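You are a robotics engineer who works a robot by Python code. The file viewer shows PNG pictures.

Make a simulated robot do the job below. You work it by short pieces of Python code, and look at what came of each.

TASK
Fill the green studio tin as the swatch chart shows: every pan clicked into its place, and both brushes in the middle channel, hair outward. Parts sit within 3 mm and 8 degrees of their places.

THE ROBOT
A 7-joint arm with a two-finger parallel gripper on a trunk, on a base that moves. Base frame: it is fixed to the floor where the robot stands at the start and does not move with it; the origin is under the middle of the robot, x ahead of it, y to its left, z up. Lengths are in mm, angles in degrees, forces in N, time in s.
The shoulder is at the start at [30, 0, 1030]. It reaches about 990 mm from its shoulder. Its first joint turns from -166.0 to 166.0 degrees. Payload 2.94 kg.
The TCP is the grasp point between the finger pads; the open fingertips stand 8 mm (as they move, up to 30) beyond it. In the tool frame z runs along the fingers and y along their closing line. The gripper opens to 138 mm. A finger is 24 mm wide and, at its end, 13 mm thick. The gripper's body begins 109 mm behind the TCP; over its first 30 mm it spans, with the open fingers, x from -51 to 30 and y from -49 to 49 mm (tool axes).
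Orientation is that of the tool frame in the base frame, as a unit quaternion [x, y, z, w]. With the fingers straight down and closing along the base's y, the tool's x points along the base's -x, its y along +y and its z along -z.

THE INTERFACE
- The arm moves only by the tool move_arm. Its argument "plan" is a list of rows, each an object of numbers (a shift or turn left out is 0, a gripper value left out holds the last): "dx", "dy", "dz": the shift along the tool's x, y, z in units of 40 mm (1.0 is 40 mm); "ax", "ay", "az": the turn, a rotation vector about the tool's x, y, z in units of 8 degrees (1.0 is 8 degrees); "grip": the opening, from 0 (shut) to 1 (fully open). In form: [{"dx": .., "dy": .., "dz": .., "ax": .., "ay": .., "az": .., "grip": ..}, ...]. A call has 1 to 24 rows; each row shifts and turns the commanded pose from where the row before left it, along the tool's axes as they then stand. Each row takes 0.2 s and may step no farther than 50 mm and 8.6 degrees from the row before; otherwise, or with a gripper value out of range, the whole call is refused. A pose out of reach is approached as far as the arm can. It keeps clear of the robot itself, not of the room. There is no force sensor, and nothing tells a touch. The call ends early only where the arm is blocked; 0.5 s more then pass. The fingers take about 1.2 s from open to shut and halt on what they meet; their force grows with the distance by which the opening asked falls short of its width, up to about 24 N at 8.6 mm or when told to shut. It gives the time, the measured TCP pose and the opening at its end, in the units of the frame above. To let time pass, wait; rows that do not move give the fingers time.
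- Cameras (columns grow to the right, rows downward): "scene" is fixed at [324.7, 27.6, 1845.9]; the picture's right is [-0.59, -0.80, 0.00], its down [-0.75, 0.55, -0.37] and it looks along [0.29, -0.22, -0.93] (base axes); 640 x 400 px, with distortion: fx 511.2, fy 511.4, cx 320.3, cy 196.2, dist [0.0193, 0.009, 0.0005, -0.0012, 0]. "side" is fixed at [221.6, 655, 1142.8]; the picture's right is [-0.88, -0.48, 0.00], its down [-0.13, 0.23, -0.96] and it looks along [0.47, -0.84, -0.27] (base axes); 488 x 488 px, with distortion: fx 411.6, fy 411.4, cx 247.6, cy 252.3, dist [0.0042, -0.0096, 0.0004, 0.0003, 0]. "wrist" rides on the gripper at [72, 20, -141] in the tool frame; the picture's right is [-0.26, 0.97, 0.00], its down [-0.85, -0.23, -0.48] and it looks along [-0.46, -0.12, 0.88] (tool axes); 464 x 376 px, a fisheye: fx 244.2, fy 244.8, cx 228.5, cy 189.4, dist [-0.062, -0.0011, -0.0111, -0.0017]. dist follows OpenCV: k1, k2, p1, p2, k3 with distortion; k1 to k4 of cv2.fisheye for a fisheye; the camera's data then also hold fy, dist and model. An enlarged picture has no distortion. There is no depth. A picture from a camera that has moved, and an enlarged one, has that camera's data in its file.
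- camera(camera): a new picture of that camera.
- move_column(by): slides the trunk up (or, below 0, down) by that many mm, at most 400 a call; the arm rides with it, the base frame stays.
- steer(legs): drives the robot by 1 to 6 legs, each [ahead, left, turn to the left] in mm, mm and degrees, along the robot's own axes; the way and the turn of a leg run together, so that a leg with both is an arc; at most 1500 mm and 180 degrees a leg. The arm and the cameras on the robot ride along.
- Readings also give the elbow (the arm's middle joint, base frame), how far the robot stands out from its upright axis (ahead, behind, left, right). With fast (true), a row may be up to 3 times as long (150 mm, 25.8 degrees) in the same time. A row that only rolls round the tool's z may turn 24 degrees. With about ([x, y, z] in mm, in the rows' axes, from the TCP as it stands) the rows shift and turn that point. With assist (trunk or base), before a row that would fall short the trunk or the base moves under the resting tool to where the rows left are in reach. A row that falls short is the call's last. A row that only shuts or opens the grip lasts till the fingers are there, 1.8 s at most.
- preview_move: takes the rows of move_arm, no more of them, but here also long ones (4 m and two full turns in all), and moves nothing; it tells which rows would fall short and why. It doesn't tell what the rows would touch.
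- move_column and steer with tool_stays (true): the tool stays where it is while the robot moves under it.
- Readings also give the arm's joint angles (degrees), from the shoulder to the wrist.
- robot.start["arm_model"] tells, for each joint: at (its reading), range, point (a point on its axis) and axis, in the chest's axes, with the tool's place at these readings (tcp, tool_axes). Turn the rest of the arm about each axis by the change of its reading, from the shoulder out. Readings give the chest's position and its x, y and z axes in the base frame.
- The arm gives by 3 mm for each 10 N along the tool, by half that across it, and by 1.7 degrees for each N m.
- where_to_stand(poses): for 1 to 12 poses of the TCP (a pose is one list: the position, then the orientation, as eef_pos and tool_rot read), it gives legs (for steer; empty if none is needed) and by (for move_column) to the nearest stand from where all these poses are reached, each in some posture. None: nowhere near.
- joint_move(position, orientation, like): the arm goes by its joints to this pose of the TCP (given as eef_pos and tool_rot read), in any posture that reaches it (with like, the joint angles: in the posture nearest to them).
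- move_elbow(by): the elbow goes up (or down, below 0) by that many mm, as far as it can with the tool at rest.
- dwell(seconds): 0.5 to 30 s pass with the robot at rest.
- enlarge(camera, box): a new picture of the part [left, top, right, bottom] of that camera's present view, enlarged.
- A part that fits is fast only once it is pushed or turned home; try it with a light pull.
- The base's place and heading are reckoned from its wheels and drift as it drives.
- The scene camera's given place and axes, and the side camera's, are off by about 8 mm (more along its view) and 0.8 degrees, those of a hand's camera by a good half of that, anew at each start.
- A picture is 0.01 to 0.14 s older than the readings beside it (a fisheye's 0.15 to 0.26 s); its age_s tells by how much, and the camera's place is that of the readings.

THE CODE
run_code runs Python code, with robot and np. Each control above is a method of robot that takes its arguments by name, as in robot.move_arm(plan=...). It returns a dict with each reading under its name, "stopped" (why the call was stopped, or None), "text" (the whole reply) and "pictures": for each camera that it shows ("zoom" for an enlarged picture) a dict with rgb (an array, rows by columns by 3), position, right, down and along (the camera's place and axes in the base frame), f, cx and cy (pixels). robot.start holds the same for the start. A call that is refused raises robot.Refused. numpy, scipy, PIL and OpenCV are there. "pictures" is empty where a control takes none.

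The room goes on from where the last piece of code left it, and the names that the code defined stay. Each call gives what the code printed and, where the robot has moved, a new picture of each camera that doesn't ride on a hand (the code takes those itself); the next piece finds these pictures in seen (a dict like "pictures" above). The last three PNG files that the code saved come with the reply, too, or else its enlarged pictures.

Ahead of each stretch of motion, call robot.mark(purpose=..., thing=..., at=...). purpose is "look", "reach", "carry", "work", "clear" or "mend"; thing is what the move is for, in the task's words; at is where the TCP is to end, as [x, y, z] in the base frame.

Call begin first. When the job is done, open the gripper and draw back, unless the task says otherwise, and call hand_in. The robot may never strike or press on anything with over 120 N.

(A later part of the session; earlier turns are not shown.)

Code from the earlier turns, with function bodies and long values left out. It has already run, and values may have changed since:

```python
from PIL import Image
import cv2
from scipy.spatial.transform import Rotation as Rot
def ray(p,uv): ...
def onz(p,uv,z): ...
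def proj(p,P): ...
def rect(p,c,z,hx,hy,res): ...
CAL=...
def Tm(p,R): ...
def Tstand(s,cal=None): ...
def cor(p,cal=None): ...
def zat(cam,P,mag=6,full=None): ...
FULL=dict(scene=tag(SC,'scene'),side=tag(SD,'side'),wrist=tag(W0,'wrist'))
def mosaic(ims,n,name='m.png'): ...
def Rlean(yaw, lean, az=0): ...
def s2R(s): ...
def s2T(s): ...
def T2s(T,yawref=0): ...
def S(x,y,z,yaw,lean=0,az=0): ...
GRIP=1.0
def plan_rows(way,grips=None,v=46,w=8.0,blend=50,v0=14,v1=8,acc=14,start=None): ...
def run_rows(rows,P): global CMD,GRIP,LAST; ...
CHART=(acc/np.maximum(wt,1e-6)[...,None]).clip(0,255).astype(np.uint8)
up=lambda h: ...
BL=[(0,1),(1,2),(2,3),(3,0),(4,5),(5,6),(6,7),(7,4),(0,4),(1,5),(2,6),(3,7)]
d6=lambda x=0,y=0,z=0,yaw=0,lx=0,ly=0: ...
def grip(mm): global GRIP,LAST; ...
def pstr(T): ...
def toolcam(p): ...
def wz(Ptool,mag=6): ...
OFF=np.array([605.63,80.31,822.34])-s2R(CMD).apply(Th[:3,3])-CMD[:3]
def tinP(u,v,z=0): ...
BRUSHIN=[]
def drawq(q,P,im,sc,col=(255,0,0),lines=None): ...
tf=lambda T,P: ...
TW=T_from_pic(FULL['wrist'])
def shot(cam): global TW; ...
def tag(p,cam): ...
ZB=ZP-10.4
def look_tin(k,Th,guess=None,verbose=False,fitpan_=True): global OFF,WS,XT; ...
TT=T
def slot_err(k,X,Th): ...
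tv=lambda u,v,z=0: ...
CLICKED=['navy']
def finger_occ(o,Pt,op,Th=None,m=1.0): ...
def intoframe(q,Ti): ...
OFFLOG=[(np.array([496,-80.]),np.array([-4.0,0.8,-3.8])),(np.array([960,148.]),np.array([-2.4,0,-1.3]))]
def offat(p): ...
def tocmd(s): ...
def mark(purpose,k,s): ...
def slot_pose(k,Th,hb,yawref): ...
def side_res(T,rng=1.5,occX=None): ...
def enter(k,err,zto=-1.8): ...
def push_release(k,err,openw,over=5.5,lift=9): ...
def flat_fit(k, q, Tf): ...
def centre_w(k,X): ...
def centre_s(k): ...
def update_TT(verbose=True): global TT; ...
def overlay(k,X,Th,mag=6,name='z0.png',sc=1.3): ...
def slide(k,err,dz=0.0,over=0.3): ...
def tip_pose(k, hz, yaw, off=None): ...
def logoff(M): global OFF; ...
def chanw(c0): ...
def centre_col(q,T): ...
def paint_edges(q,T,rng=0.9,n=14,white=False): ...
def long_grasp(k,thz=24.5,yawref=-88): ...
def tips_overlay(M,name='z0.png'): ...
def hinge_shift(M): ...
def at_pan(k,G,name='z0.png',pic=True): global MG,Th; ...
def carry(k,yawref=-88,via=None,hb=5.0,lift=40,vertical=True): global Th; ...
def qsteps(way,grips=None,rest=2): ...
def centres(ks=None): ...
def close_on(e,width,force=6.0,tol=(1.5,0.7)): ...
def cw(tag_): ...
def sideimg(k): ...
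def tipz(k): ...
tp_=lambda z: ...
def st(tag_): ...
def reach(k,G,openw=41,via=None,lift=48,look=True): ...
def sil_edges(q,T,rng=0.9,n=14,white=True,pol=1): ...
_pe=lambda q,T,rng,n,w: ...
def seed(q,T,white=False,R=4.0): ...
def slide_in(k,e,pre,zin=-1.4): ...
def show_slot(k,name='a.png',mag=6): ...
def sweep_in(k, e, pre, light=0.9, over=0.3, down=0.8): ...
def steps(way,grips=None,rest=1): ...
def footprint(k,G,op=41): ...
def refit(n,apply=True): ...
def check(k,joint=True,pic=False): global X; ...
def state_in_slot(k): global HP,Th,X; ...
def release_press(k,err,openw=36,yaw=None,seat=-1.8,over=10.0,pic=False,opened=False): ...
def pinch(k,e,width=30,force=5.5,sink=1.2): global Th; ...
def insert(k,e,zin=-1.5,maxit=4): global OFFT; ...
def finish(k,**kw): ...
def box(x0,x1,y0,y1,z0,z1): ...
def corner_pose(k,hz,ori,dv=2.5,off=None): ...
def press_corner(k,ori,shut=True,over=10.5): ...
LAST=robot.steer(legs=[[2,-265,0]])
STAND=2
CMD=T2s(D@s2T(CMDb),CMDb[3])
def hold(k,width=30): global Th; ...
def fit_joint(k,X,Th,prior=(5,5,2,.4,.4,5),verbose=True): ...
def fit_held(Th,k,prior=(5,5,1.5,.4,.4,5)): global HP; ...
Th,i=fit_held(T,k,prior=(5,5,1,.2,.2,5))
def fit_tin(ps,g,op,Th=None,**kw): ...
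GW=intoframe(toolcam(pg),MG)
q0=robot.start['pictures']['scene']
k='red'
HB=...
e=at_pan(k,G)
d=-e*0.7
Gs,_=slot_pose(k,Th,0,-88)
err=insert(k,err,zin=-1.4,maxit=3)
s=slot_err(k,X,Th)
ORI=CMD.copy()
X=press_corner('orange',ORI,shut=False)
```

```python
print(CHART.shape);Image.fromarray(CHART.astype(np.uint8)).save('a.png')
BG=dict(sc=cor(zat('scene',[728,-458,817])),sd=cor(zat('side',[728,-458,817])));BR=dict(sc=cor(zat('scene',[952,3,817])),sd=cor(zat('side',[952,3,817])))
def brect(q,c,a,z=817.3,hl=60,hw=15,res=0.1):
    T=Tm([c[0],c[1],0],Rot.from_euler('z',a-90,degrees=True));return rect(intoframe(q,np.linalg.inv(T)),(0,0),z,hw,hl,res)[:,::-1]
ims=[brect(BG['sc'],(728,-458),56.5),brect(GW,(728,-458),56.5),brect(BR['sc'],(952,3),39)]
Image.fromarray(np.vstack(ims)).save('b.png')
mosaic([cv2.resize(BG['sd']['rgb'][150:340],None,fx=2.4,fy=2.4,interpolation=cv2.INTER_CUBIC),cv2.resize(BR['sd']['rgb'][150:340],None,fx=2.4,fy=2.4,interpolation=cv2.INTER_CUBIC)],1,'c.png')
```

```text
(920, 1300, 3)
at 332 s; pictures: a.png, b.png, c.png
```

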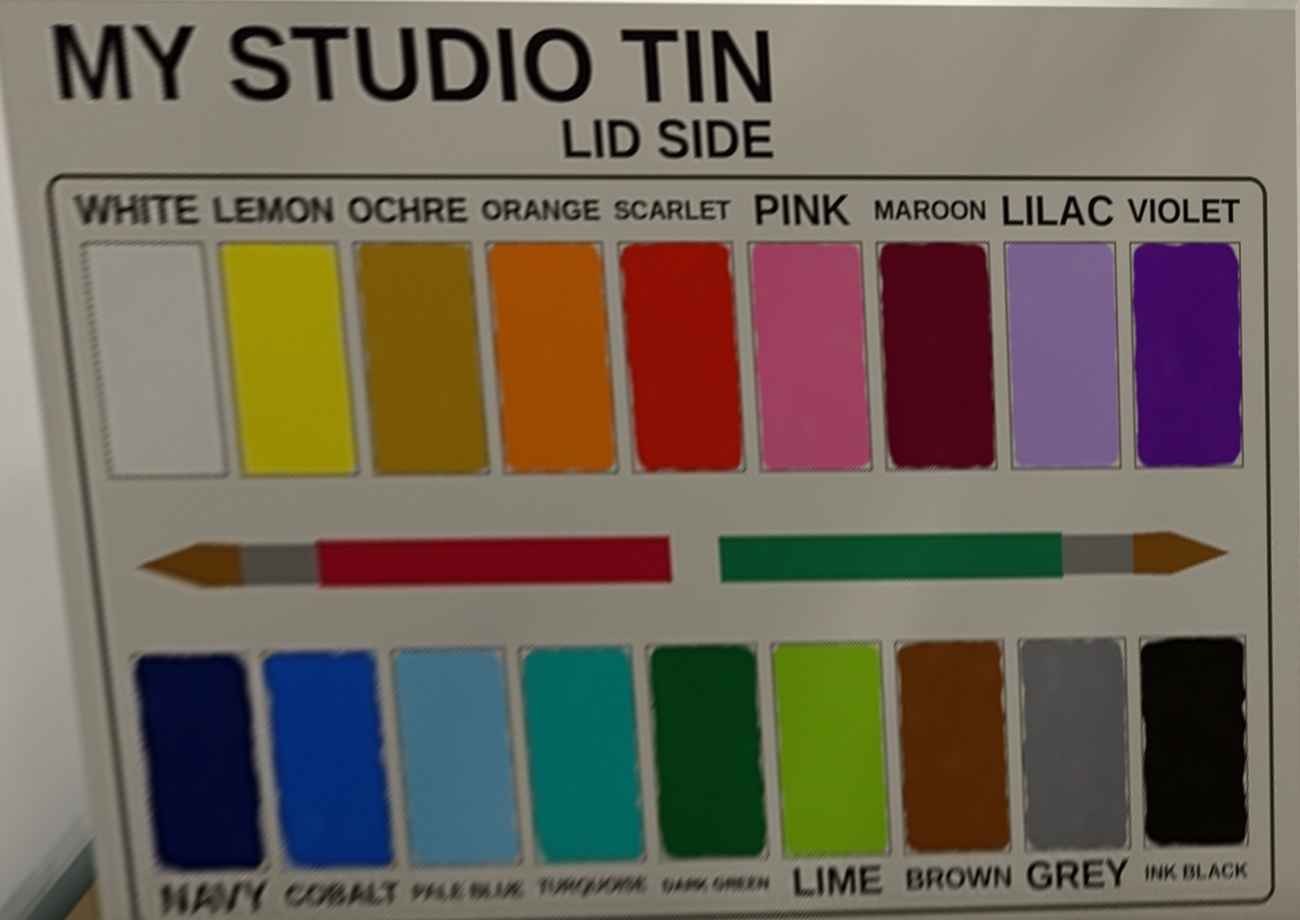

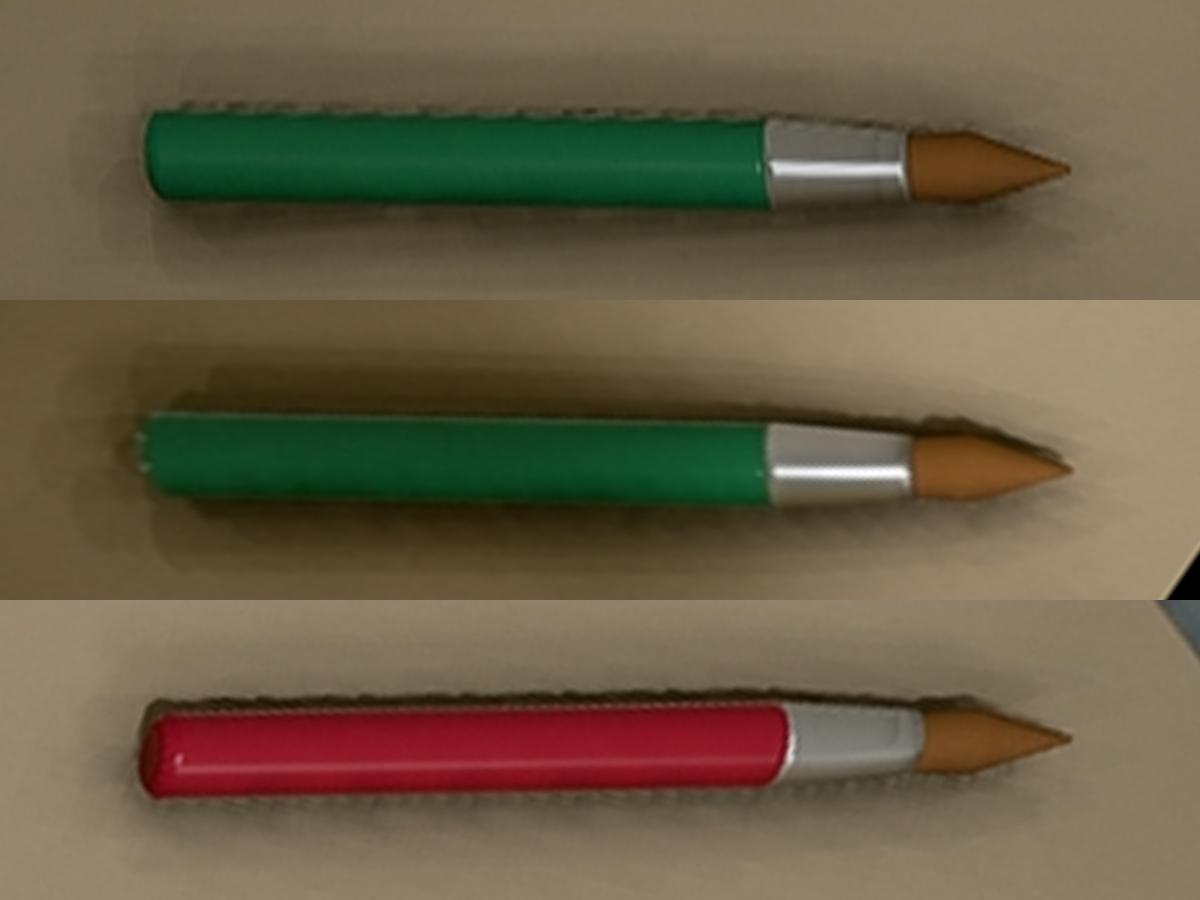

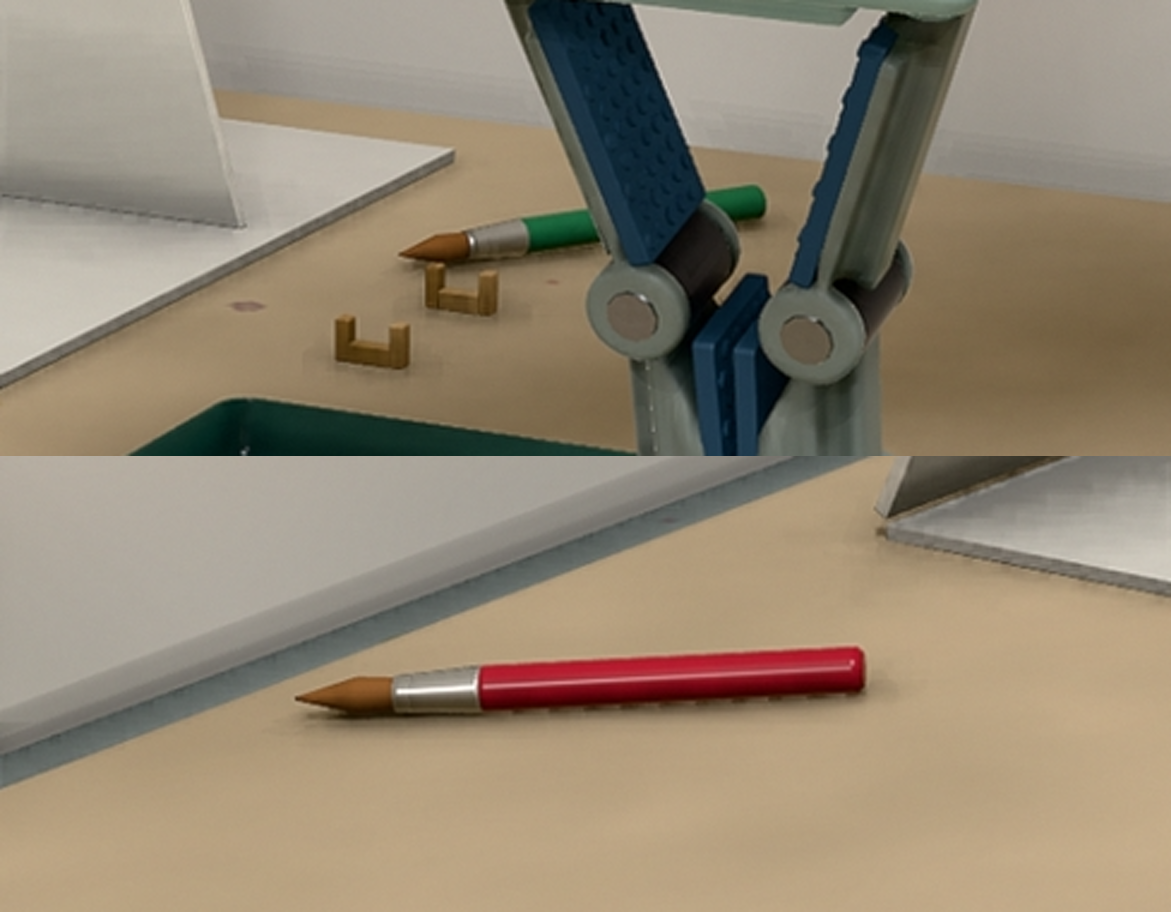

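```python
tipz=lambda op:30-(64-np.sqrt(64**2-(op/2+13.5-34.2)**2))
dirv=lambda a:np.array([np.cos(np.radians(a)),np.sin(np.radians(a)),0])
BRU={'green brush':dict(e=np.array([702.8,-495.3,ZB+4]),a=57.5),'red brush':dict(e=np.array([916.8,-24.6,ZB+4]),a=37.9)}
k='green brush';b=BRU[k];pc=b['e']+36*dirv(b['a'])
G=S(pc[0],pc[1],ZB+0.8+tipz(20),b['a']);print(G)
OFFLOG[:]=[(np.array([650.,-450]),np.array([-5.8,0.3,-2.3]))];Gc=tocmd(G)
mid=S(600,-330,925,-10,3,-88)
rows,P=plan_rows([CMD+up(45),mid,Gc+up(40),Gc],[None,20/138,None,None],blend=[30,130,30],v1=3,acc=9)
rows.append(dict(grip=20/138));P=np.vstack([P,P[-1]]);print(len(rows),robot.preview_move(plan=rows[:24])['text'])
A_=np.vstack([tf(s2T(p[:6]),HB) for p in P]);print(A_.min(0),A_.max(0))
print(robot.where_to_stand(poses=[list(Gc[:3])+list(s2R(Gc).as_quat())])['text'])
```

```text
[ 722.14 -464.94  843.16   57.5     0.      0.  ]
25 every row is in reach
[ 503.48 -540.07  905.46] [ 785.39  -17.53 1222.64]
legs: [[0.0, -75.0, 0.0]]
by: 0.0
at 332 s; pictures: scene, side
```

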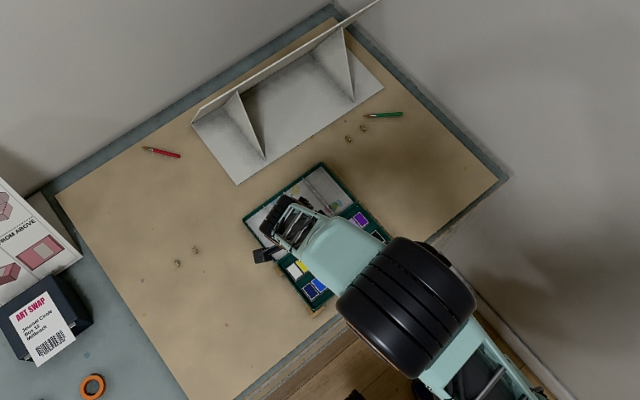

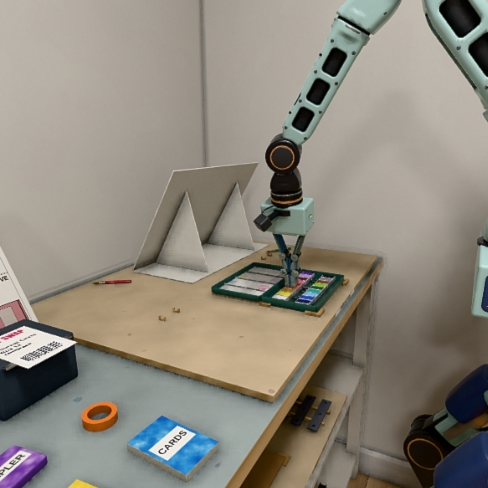

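```python
mark('reach',k,G);CAL['stand'][2]=np.array([-2.0,-3.0,-0.1])
r=run_rows(rows[:24],P[:24]);print('t',r['clock'],'q',r['joint angles'],'open',r['opening'])
FULL['wrist']=shot('wrist');M=Tstand(STAND)@TW;print(T2s(M,CMD[3])-G)
def trect(zb,y0=0,hl=65,hw=16,res=0.1,T=None,mags=4.0,xs=(40,5,-35)):
    # rectified wrist view on the plane through the brush axis; columns run along -x of the brush frame, rows along +y
    T=Tm([0,y0,zb],np.eye(3)) if T is None else T
    gx=hl-(np.arange(int(2*hl/res))+.5)*res;gy=-hw+(np.arange(int(2*hw/res))+.5)*res;Xg,Yg=np.meshgrid(gx,gy);Pt=tf(T,np.c_[Xg.ravel(),Yg.ravel(),0*Xg.ravel()])
    out=np.zeros(Xg.shape+(3,),np.uint8);best=np.full(Xg.shape,-1e9)
    for x in xs:
        q=toolcam(wz(tf(T,[[x,0,0]])[0],mags));uv=proj(q,Pt).reshape(Xg.shape+(2,)).astype(np.float32);H,W=q['rgb'].shape[:2]
        mg=np.minimum(np.minimum(uv[...,0],W-uv[...,0]),np.minimum(uv[...,1],H-uv[...,1]));im=cv2.remap(q['rgb'],uv[...,0],uv[...,1],cv2.INTER_CUBIC);u=(mg>best)&(mg>0);out[u]=im[u];best[u]=mg[u]
    return out
im=trect(tipz(20)-3.2);Image.fromarray(im).save('a.png')
def fing_overlay(M,name='b.png',extra=None):
    op=LAST['opening'];zt=tipz(op);B=zat('side',tf(M,[[0,0,10]])[0]);s=3;im=np.clip(cv2.resize(B['rgb'],None,fx=s,fy=s,interpolation=cv2.INTER_CUBIC)*1.25,0,255).astype(np.uint8)
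    drawq(cor(B),tf(M,[[12,op/2,zt],[-12,op/2,zt],[12,-op/2,zt],[-12,-op/2,zt]]),im,s,(255,255,0),[(0,1),(2,3)])
    drawq(cor(B),tf(M,[[sx*14,sg*(op/2+13.5),zt-38.7] for sg in(1,-1) for sx in(1,-1)]),im,s)
    if extra is not None:drawq(cor(B),extra,im,s,(255,0,255),[(i,i+1) for i in range(len(extra)-1)])
    c=(proj(cor(B),tf(M,[[0,0,10]]))[0]*s).astype(int);Image.fromarray(im[max(c[1]-300,0):c[1]+350,max(c[0]-500,0):c[0]+500]).save(name)
fing_overlay(M,extra=np.array([b['e'],b['e']+92*dirv(b['a'])]))
update_TT();centres()
```

```text
t 336.9 q [37.3, 66.0, 22.4, 53.0, -22.6, 64.5, -75.0] open 20.2
[-1.19 -1.61 -0.19 -0.19 -0.02 -0.02]
tin moved [0.03 0.06] 0.0 n 197 16
  centres: navy [ 0.08 -0.01  0.02]; brown [ 0.09 -0.12 -0.12]; green [ 0.07 -0.   -0.17]; orange [ 0.04 -0.04 -0.08]; yellow [ 0.13 -0.03 -0.17]; sky [ 0.08 -0.05  0.05]; white [ 0.06 -0.06  0.03]; wine [ 0.09 -0.06  0.04]; purple [ 0.07 -0.15  0.16]; lav [ 0.17 -0.16 -0.06]; lime [ 0.13 -0.1  -0.23]; blue [ 0.04 -0.05 -0.03]; grey [ 0.14 -0.13 -0.16]; teal [ 0.09 -0.02  0.02]; ochre [ 0.1  -0.07 -0.33]; pink [ 0.1  -0.09  0.14]; black [ 0.02 -0.16  0.5 ]; red [ 0.13 -0.1   0.17]
at 337 s; pictures: scene, side, a.png, b.png
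```

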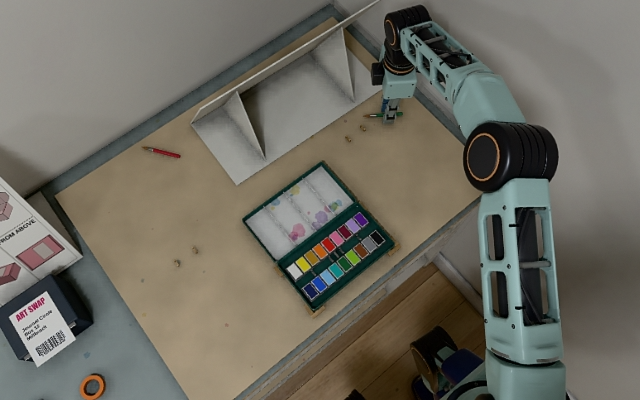

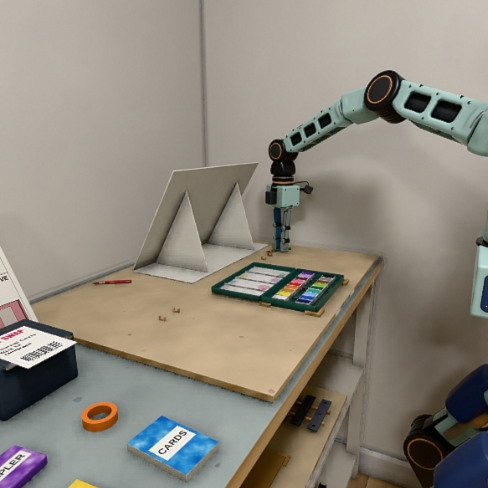

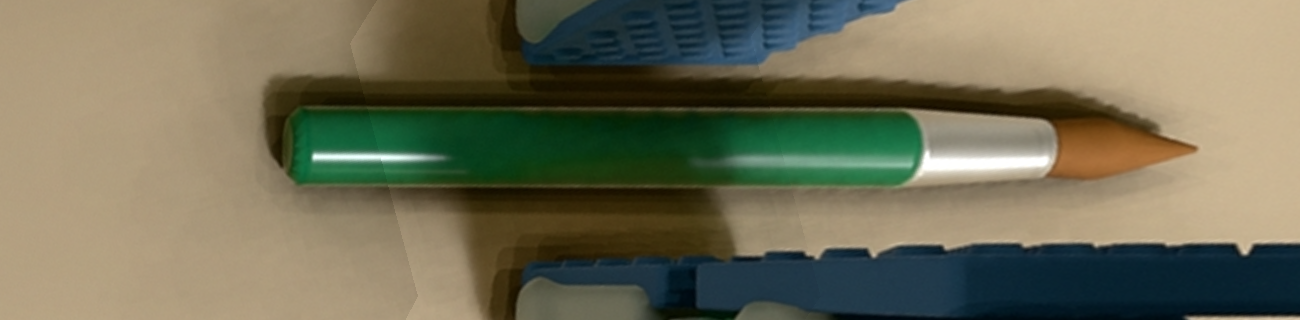

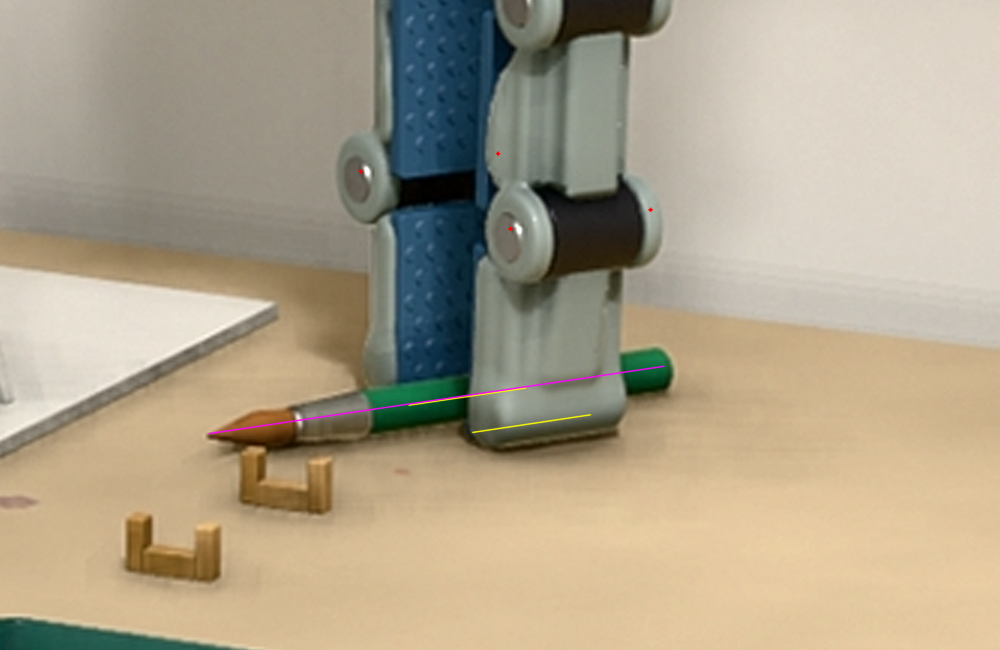

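```python
for n in('pink','black','red'):
    if n not in CLICKED:CLICKED.append(n)
grip(2.5);print(LAST['opening'],LAST['clock'])
FULL['wrist']=shot('wrist');M=Tstand(STAND)@TW;print(T2s(M,CMD[3])-G,FULL['wrist'].get('age_s'))
im=trect(24.0);Image.fromarray(im).save('a.png');fing_overlay(M,extra=np.array([b['e'],b['e']+92*dirv(b['a'])]))
```

```text
7.5 337.7
[-1.35 -1.56  0.01 -0.2  -0.   -0.04] 0.219
at 338 s; pictures: scene, side, a.png, b.png
```

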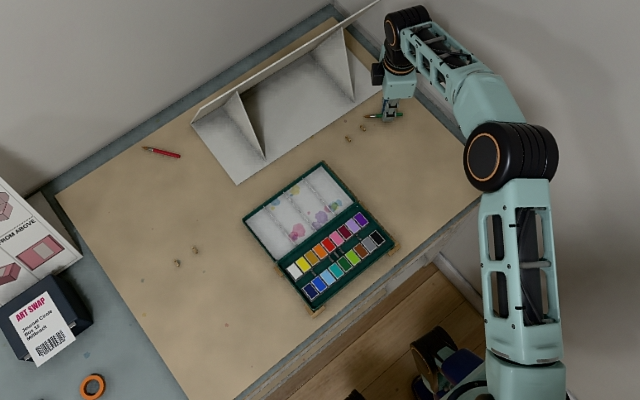

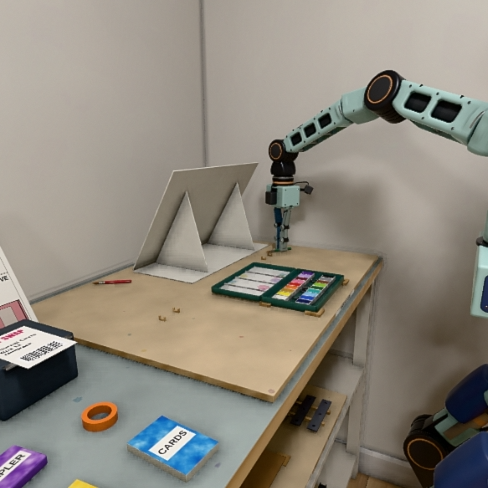

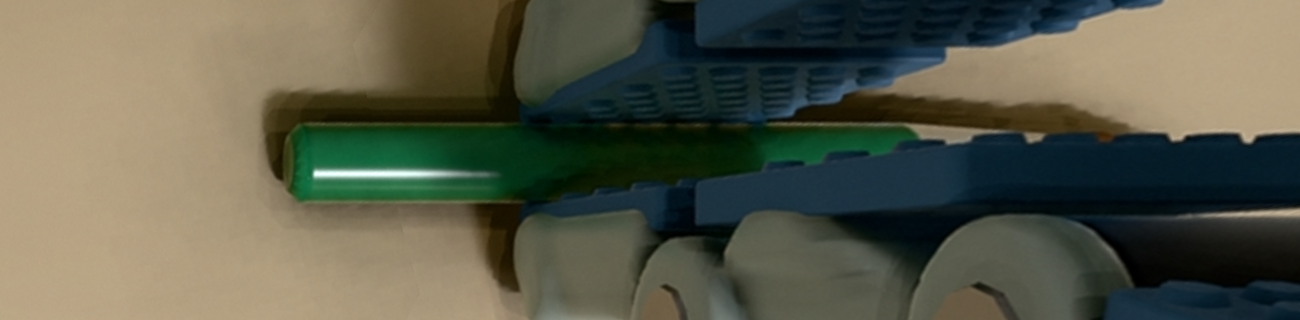

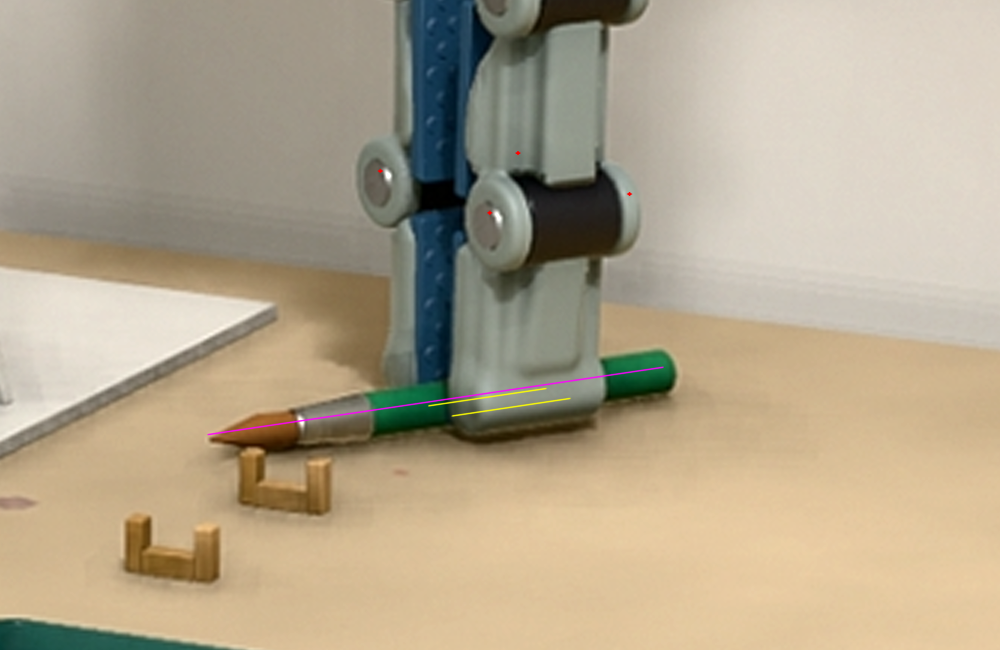

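```python
EB_=np.array([34.9,0.1,25.5]);yawT=pstr(TT)[3]-90
def brush_goal(zc,vend=-4.3):
    s=S(0,0,0,yawT);s[:3]=tinP(0,vend,zc)-s2R(s).apply(EB_);return s
OFFT=np.array([-5.2,0.8,-2.4]);Gb=brush_goal(16.0);Gc=Gb-d6(*OFFT);print(Gb);mark('carry',k,brush_goal(11.5))
rows,P=plan_rows([CMD+up(40),Gc+up(30),Gc],blend=[30,22],v1=2,acc=8);rows.append(dict(grip=GRIP));P=np.vstack([P,P[-1]]);print(len(rows),robot.preview_move(plan=rows[:24])['text'])
tipp=np.array([tf(s2T(p[:6]),[EB_,EB_-[92,0,0]]) for p in P]);print(tipp.reshape(-1,6).round())
```

```text
[ 526.73 -205.12  862.33  -88.03    0.      0.  ]
26 every row is in reach
[[ 709. -495.  833.  759. -417.  833.]
 [ 706. -491.  854.  758. -415.  854.]
 [ 697. -481.  860.  755. -409.  860.]
 [ 686. -467.  861.  751. -402.  861.]
 [ 673. -450.  861.  746. -394.  861.]
 [ 660. -432.  862.  740. -387.  862.]
 [ 648. -415.  862.  733. -380.  862.]
 [ 636. -397.  863.  725. -374.  863.]
 [ 625. -379.  863.  716. -368.  863.]
 [ 614. -360.  864.  706. -362.  864.]
 [ 604. -342.  864.  695. -356.  864.]
 [ 595. -324.  865.  684. -350.  865.]
 [ 587. -306.  865.  671. -343.  865.]
 [ 578. -288.  866.  657. -336.  866.]
 [ 571. -271.  866.  642. -329.  866.]
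 [ 564. -254.  867.  627. -321.  867.]
 [ 557. -238.  867.  611. -312.  867.]
 [ 551. -222.  868.  594. -303.  868.]
 [ 545. -206.  868.  577. -292.  868.]
 [ 539. -193.  868.  561. -282.  868.]
 [ 535. -182.  869.  548. -273.  869.]
 [ 532. -174.  866.  538. -266.  866.]
 [ 531. -171.  851.  534. -263.  851.]
 [ 531. -171.  841.  534. -263.  841.]
 [ 531. -171.  839.  534. -263.  839.]
 [ 531. -171.  839.  534. -263.  839.]]
at 338 s; pictures: scene, side
```

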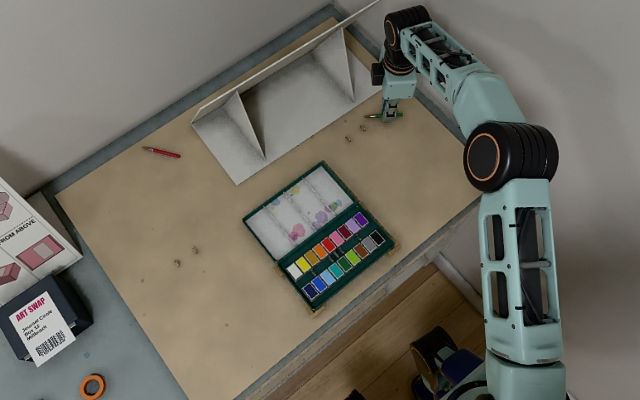

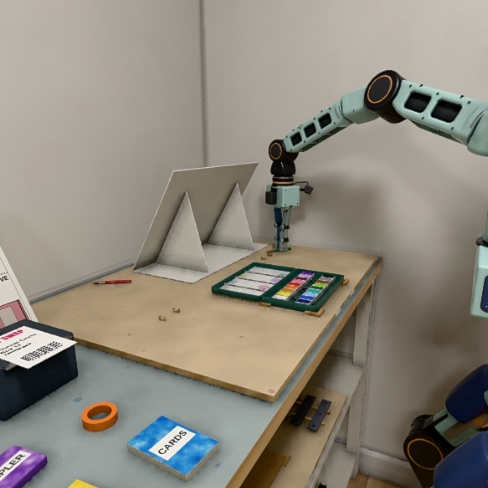

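```python
rows,P=plan_rows([CMD+up(38),Gc+up(26),Gc],blend=[30,22],v0=16,v1=3,acc=10,w=8.5);rows.append(dict(grip=GRIP));P=np.vstack([P,P[-1]]);print(len(rows))
assert len(rows)<=24
r=run_rows(rows,P);print('t',r['clock'],'q',r['joint angles'],'open',r['opening'])
CAL['stand'][2]=np.array([-1.4,-3.0,-0.1])
def brush_view(E,dv=np.array([-1.,0,0]),v0=-40,name='a.png'):
    global X
    X,_,_=look_tin(v0,None);e=tf(X,[E,E+92*dv]);print('end',e[0],'tip',e[1],'tool',X[:3,3],'off',OFF,'open',LAST['opening'])
    p=wz(E+12*dv,4);s=1.4;im=cv2.resize(p['rgb'],None,fx=s,fy=s,interpolation=cv2.INTER_CUBIC);q=toolcam(p);Xi=np.linalg.inv(X)
    side=np.cross(dv,[0,0,1.]);side/=np.linalg.norm(side)
    drawq(q,np.array([E+4*side,E-4*side,E-4*side+62*dv,E+4*side+62*dv]),im,s,(255,255,0),BL[:4])
    for vv,hu in((0,7.5),(14,7.5),(-14,7.5),(60,7.5),(-60,7.5)):drawq(q,tf(Xi,[[-hu,vv-2,5],[hu,vv-2,5],[hu,vv+2,5],[-hu,vv+2,5]]),im,s,(255,0,0),BL[:4])
    B=zat('side',tf(TT@X,[E+40*dv])[0]);s2=2.2;im2=np.clip(cv2.resize(B['rgb'],None,fx=s2,fy=s2,interpolation=cv2.INTER_CUBIC)*1.2,0,255).astype(np.uint8)
    t=np.linspace(0,2*np.pi,16,endpoint=False);n2=np.cross(dv,side);drawq(cor(B),tf(TT@X,E+4*np.outer(np.cos(t),side)+4*np.outer(np.sin(t),n2)),im2,s2,(255,255,0),[(i,(i+1)%16) for i in range(16)])
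    drawq(cor(B),tf(TT@X,[E,E+92*dv]),im2,s2,(255,255,0),[(0,1)])
    c=(proj(cor(B),tf(TT@X,[E+40*dv]))[0]*s2).astype(int);x0=int(np.clip(c[0]-325,0,im2.shape[1]-650));y0=int(np.clip(c[1]-325,0,im2.shape[0]-650))
    mosaic([im,im2[y0:y0+650,x0:x0+650]],2,name);return e
eb=brush_view(EB_)
```

```text
23
t 342.5 q [-0.2, 27.9, -8.5, 123.0, 8.2, 29.5, 73.9] open 7.5
end [ 1.49 -4.21 17.23] tip [  0.42 -96.21  17.07] tool [  1.04 -39.15  42.66] off [-4.06  0.89 -1.24] open 7.5
at 343 s; pictures: scene, side, a.png
```

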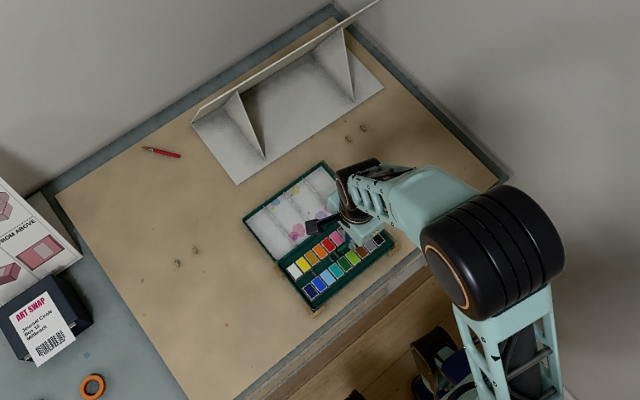

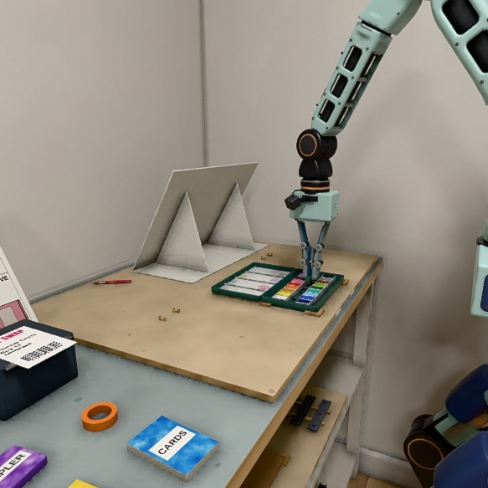

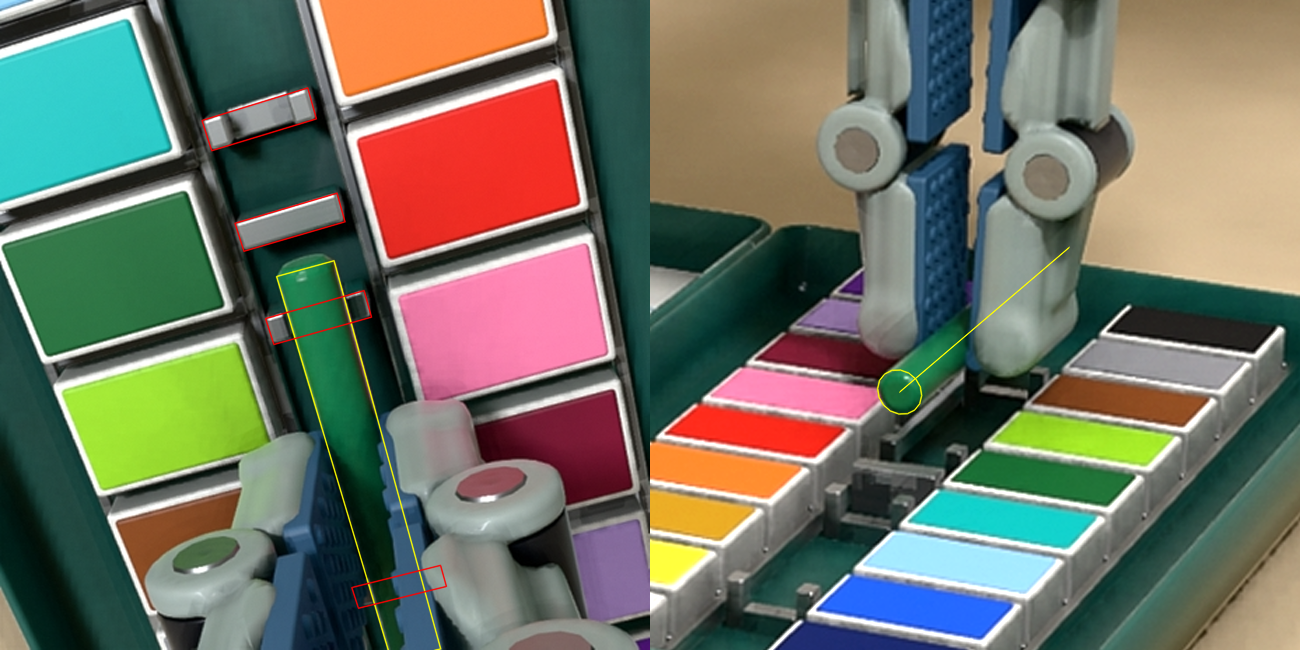

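```python
b0=CMD.copy();d=tv(-0.9,0,0)+d6(yaw=0.55)
qsteps([b0+d*.6+up(-2.5),b0+d+up(-4.6),b0+d+up(-5.6)]);eb=brush_view(EB_)
```

```text
end [-0.65 -4.86 10.05] tip [ -0.79 -96.86   9.87] tool [ -0.69 -39.81  35.49] off [-4.87  0.2  -2.81] open 7.5
at 344 s; pictures: scene, side, a.png
```

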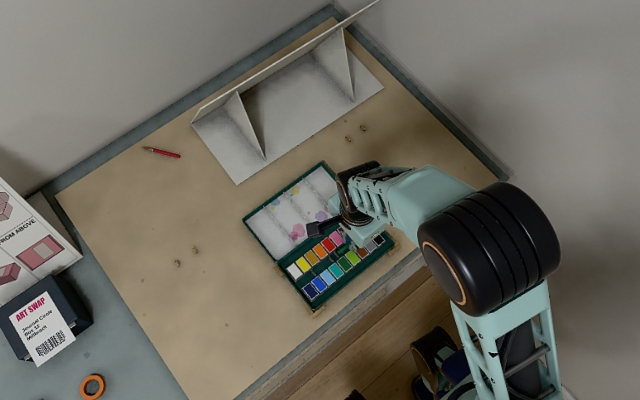

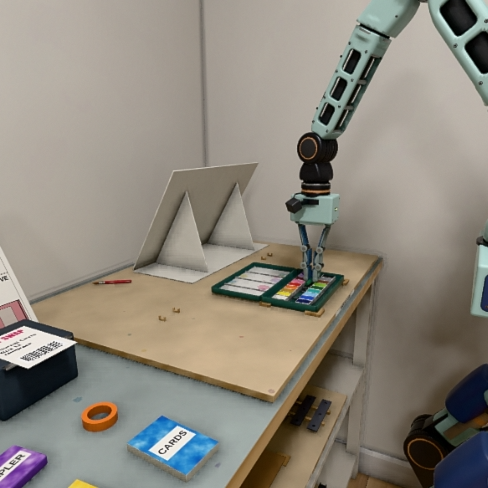

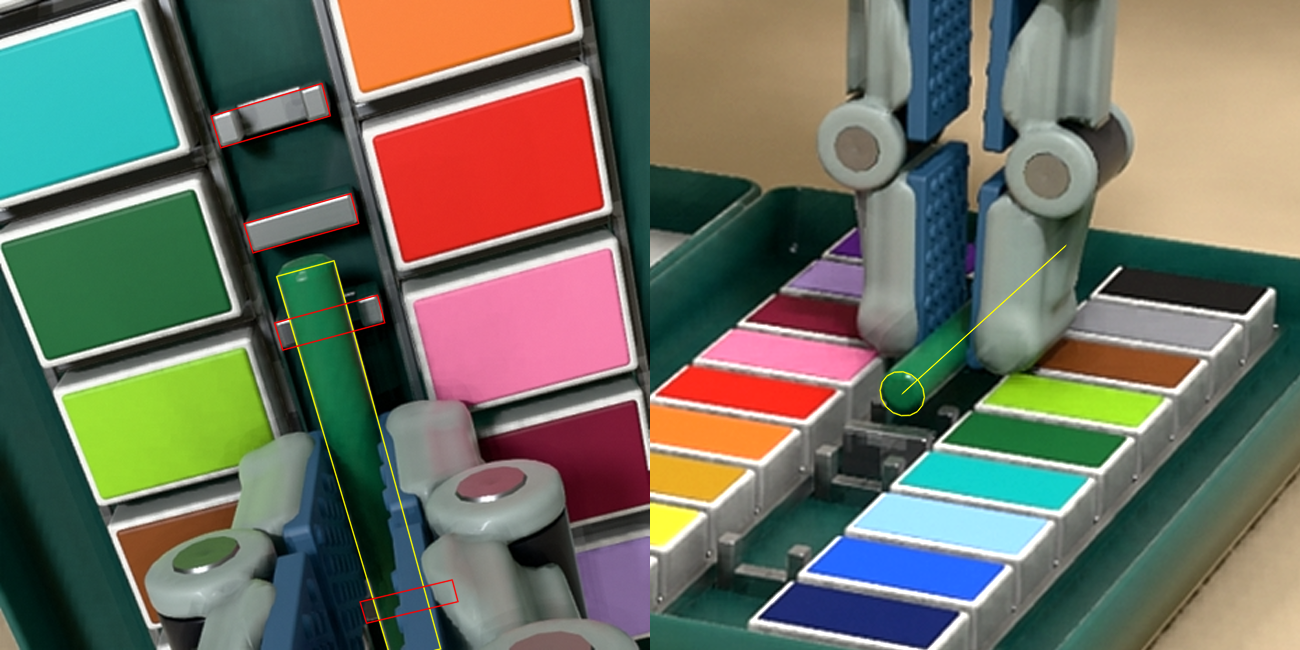

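```python
mark('clear',k,brush_goal(13));b0=CMD.copy()
qsteps([b0+tv(.4,.2,1.0),b0+tv(.4,.2,1.3),b0+tv(.4,.2,2.2)],[None,12.5/138,None],rest=2)
X,_,_=look_tin(-40,None);Xi=np.linalg.inv(X);E2=tf(Xi,[[0,-4.8,4.1]])[0];dv2=Xi[:3,:3]@[0,-1.,0];eb=brush_view(E2,dv2)
```

```text
end [-0.  -4.8  4.1] tip [  0.  -96.8   4.1] tool [ -0.01 -39.02  36.89] off [-4.61  0.8  -3.61] open 12.6
at 345 s; pictures: scene, side, a.png
```

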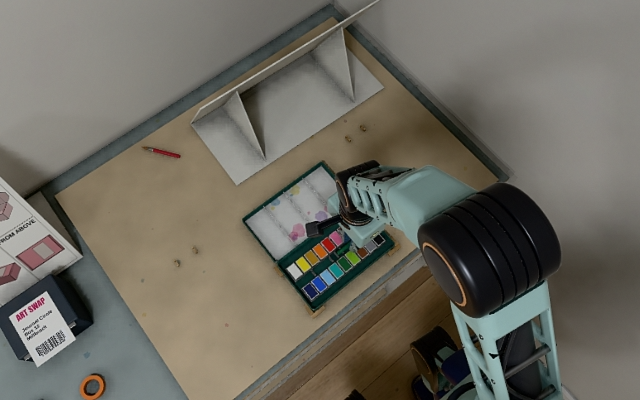

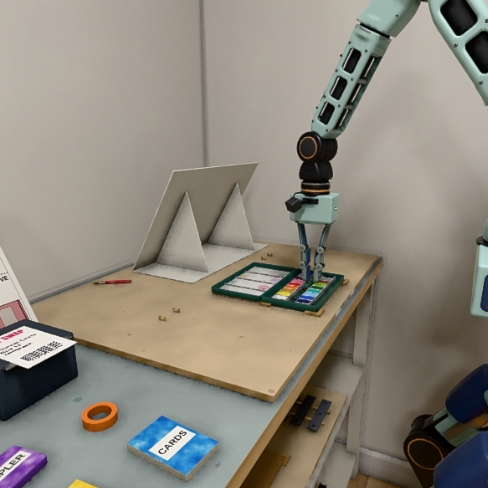

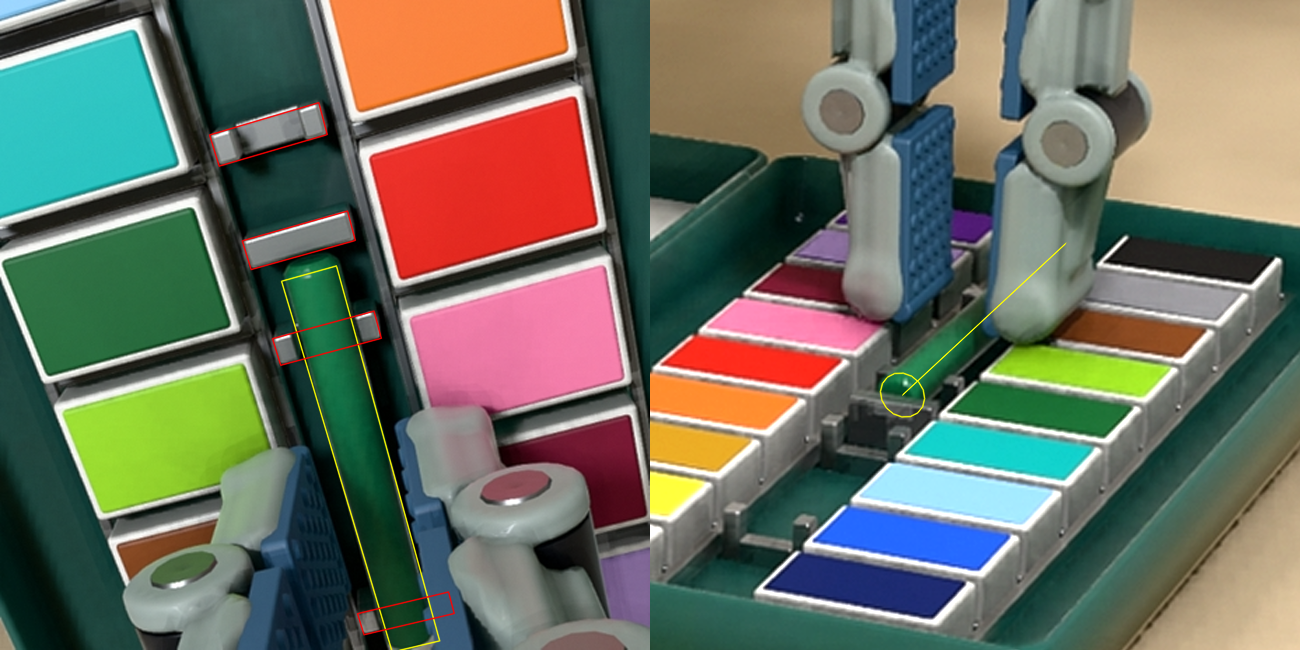

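```python
def press_brush(k,v,over=6.0):
    off=OFFT;P_=lambda h:S(*(tinP(0,v,8.1+26.6+h)-off),CMD[3])
    mark('work',k,P_(0)+d6(*off));H=P_(2.8)
    qsteps([H,H,P_(-1.0),P_(-over),P_(-over)],[0,0,0,0,0],rest=1)
    X,_,_=look_tin(v,None);print('tips',tf(X,[[0,0,26.6]])[0],'give',OFF-OFFT);overlay(None,X,None,name='z1.png')
OFFT=np.array([-4.6,0.7,-2.6]);press_brush(k,-39)
```

```text
tips [  0.41 -38.07   7.01] give [0.39 0.9  4.91]
at 347 s; pictures: scene, side, z1.png
```

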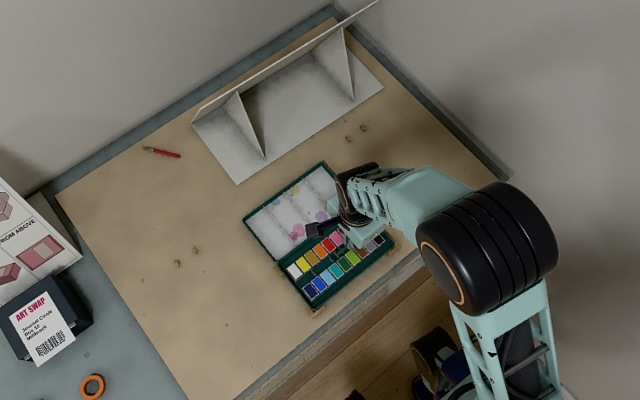

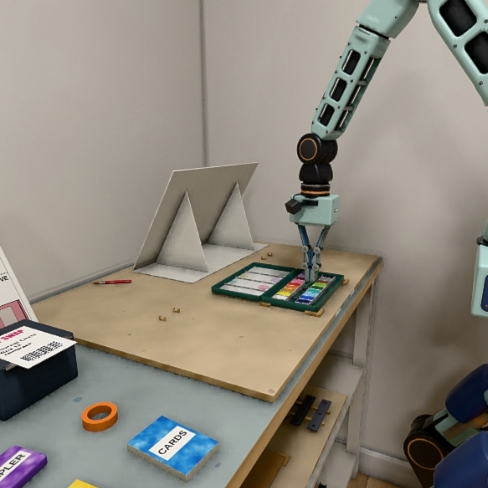

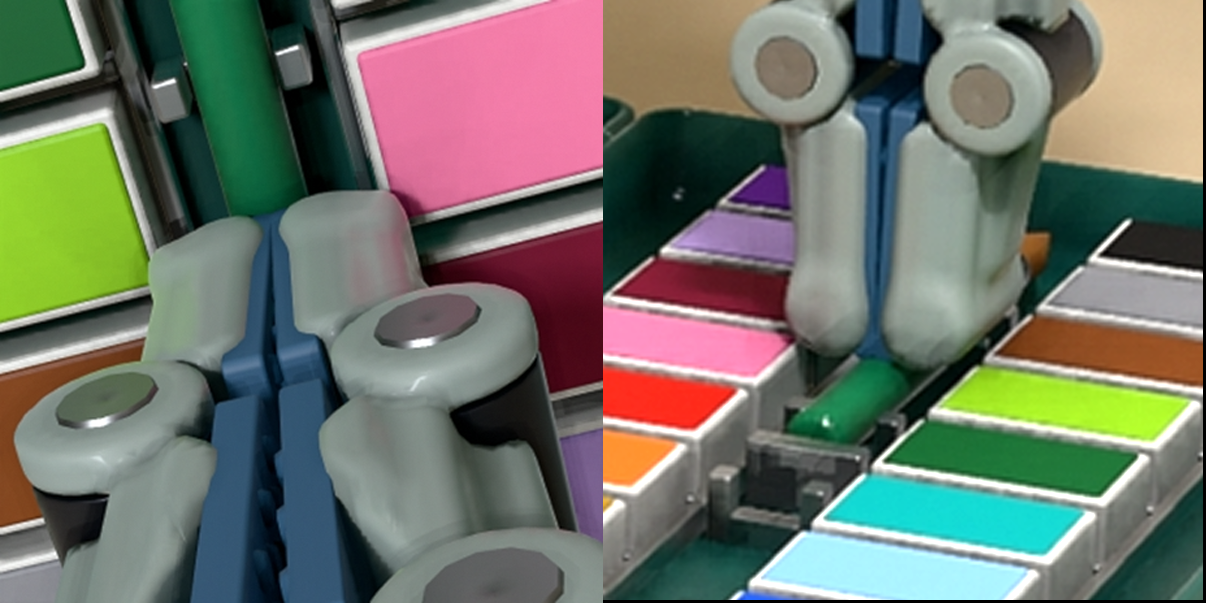

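```python
BRUSHIN=BRUSHIN
cb_=onz(BR['sd'],[[880/2.4,150+(517-456)/2.4]],817)[0];print('chart bottom-left',cb_)
q=cor(tag(q0,'scene'));print('scene: bottom-left',onz(q,[[384/2,247/2]],817),'top-left',onz(q,[[398/2,218/2]],1073),'top-right',onz(q,[[757/2,2/2]],1073),'plate',onz(q,[[474/2,370/2]],816))
CT=np.array([818.,-83,1073]);CB=np.array([cb_[0],cb_[1],815.]);cd=np.array([np.sin(np.radians(2)),-np.cos(np.radians(2)),0])
def dchart(Pw):
    u=CT-CB;L=np.linalg.norm(u);u=u/L;w=cd-(cd@u)*u;w/=np.linalg.norm(w);d=Pw-CB
    a=np.clip(d@u,0,L);b_=np.clip(d@w,0,420);return np.linalg.norm(d-np.outer(a,u)-np.outer(b_,w),axis=1)-3
def gridbox(x0,x1,y0,y1,z0,z1,st=12):
    f=lambda a,b:np.linspace(a,b,max(2,int(abs(b-a)/st)+1));return np.array(np.meshgrid(f(x0,x1),f(y0,y1),f(z0,z1))).reshape(3,-1).T
tt=np.linspace(0,2*np.pi,16,endpoint=False)
HD=np.vstack([gridbox(-30,30,-49,49,-109,-170),gridbox(-51,-30,-25,25,-109,-170),gridbox(55,90,2,38,-125,-165),gridbox(-14,14,-42,42,-60,-109),gridbox(-14,14,-32,32,30,-60)]+[np.c_[37*np.cos(tt),37*np.sin(tt),0*tt+z] for z in(-180,-200,-220,-240)])
k='red brush';b=BRU[k];SH=np.array([131.,-151,1120])
def bgrasp(s,az,lam,roll=0,hc=0.5,op=20):
    R=Rlean(az,lam,az);R=Rot.from_rotvec(dirv(az)*np.radians(roll))*R
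    pc=b['e']+s*dirv(b['a']);c=pc-3.0*dirv(az);c[2]=ZB+hc
    return T2s(Tm(c-R.apply([11.3,0,tipz(op)-0.3]),R),az)
for s in(15,30,45,55):
  for az in(10,20,28,38):
    for lam in(25,32,40,48):
        g_=bgrasp(s,az,lam);T=s2T(g_);w=tf(T,[[0,0,-268]]);d1=dchart(tf(T,HD)).min();d2=dchart(w)[0]-56;rr=np.linalg.norm(w[0]+[5.5,0,2]-SH)
        if rr<700 and min(d1,d2)>8:print(s,az,lam,'reach',rr.round(),'hand',d1.round(),'wrist',d2.round(),w[0].round())
```

```text
chart bottom-left [973.86 -87.67 817.  ]
scene: bottom-left [[972.68 -91.09 817.  ]] top-left [[ 827.85  -86.62 1073.  ]] top-right [[ 825.62 -489.71 1073.  ]] plate [[782.61 -89.2  816.  ]]
15 10 40 reach 633.0 hand 15.0 wrist 25.0 [ 746.  -48. 1048.]
15 10 48 reach 606.0 hand 32.0 wrist 60.0 [ 716.  -53. 1021.]
15 20 48 reach 611.0 hand 21.0 wrist 47.0 [ 726.  -89. 1021.]
15 28 48 reach 621.0 hand 11.0 wrist 38.0 [ 738. -117. 1021.]
30 10 40 reach 646.0 hand 15.0 wrist 20.0 [ 758.  -38. 1048.]
30 10 48 reach 619.0 hand 27.0 wrist 52.0 [ 728.  -44. 1021.]
30 20 48 reach 624.0 hand 12.0 wrist 37.0 [ 737.  -80. 1021.]
45 10 40 reach 660.0 hand 19.0 wrist 17.0 [ 770.  -29. 1048.]
45 10 48 reach 633.0 hand 27.0 wrist 47.0 [ 740.  -34. 1021.]
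45 20 48 reach 636.0 hand 11.0 wrist 28.0 [ 749.  -71. 1021.]
55 10 40 reach 668.0 hand 25.0 wrist 17.0 [ 778.  -23. 1048.]
55 10 48 reach 641.0 hand 29.0 wrist 44.0 [ 747.  -28. 1021.]
55 20 48 reach 645.0 hand 10.0 wrist 22.0 [ 757.  -65. 1021.]
at 347 s; pictures: none, as the robot has not moved
```

```python
qz=cor(zat('scene',[860,-130,900],mag=3));qs_=cor(zat('side',[860,-130,930],mag=3))
BF=onz(q,[[529/2,319/2]],817)[0];rr=ray(q,[[477/2,184/2]])[0];o=q['position'];t=(BF[1]+2-o[1])/rr[1];BT=o+t*rr;print('brace foot',BF,'top',BT)
CT=np.array([822.,-84,1073]);CB=np.array([973.,-88,815]);BB=np.array([968.,BF[1]+4,817])
ims=[]
for qq,s in((qz,1.2),(qs_,1.2)):
    im=cv2.resize(qq['rgb'],None,fx=s,fy=s);drawq(qq,np.array([CT,CB,BF,BT,BB]),im,s,(255,0,0),[(0,1),(2,3),(3,4),(4,2)]);ims.append(im)
H_=max(i.shape[0] for i in ims);Image.fromarray(np.hstack([np.pad(i,((0,H_-i.shape[0]),(0,0),(0,0))) for i in ims])).save('a.png')
w_=np.random.RandomState(0).dirichlet([.6,.6,.6],4000);BRP=w_@np.array([BF,BT,BB])
from scipy.spatial import cKDTree
KB=cKDTree(BRP)
def clear(g_):
    T=s2T(g_);Pw=tf(T,HD);w=tf(T,[[0,0,-268]])
    return dchart(Pw).min(),KB.query(Pw)[0].min()-2,min(dchart(w)[0],KB.query(w)[0][0])-55,Pw[Pw[:,0]<880][:,2].min()-ZB,np.linalg.norm(w[0]+[5.5,0,2]-SH)
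for s in(9,16):
  for az in(24,30,34,38):
    for lam in(45,50,55,60):
        c=clear(bgrasp(s,az,lam));print(s,az,lam,np.round(c))
```

```text
brace foot [ 797.22 -172.35  817.  ] top [ 840.   -170.35 1035.16]
9 24 45 [ 15.  46.  37.  34. 619.]
9 24 50 [ 22.  45.  61.  31. 605.]
9 24 55 [ 31.  44.  81.  20. 594.]
9 24 60 [ 39.  42.  87.   9. 585.]
9 30 45 [  7.  31.  29.  34. 628.]
9 30 50 [ 15.  28.  52.  22. 615.]
9 30 55 [ 24.  27.  63.  20. 604.]
9 30 60 [ 35.  25.  69.   9. 596.]
9 34 45 [  2.  22.  23.  34. 635.]
9 34 50 [ 11.  17.  44.  22. 622.]
9 34 55 [ 20.  15.  51.  20. 613.]
9 34 60 [ 31.  14.  58.   9. 605.]
9 38 45 [ -2.  15.  16.  25. 643.]
9 38 50 [  6.   9.  32.  22. 631.]
9 38 55 [ 16.   3.  40.  20. 622.]
9 38 60 [ 27.   2.  47.   9. 616.]
16 24 45 [ 10.  48.  32.  34. 625.]
16 24 50 [ 21.  47.  56.  31. 611.]
16 24 55 [ 28.  46.  78.  24. 599.]
16 24 60 [ 38.  44.  84.   9. 591.]
16 30 45 [  4.  34.  24.  34. 633.]
16 30 50 [ 13.  30.  47.  31. 620.]
16 30 55 [ 21.  28.  59.  24. 610.]
16 30 60 [ 31.  27.  65.   9. 602.]
16 34 45 [ -1.  26.  18.  34. 640.]
16 34 50 [  8.  20.  40.  31. 628.]
16 34 55 [ 16.  16.  47.  24. 618.]
16 34 60 [ 26.  14.  53.   9. 611.]
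16 38 45 [ -3.  19.  11.  34. 648.]
16 38 50 [  3.  13.  28.  31. 637.]
16 38 55 [ 11.   7.  35.  24. 628.]
16 38 60 [ 22.   3.  42.   9. 621.]
at 347 s; pictures: a.png
```

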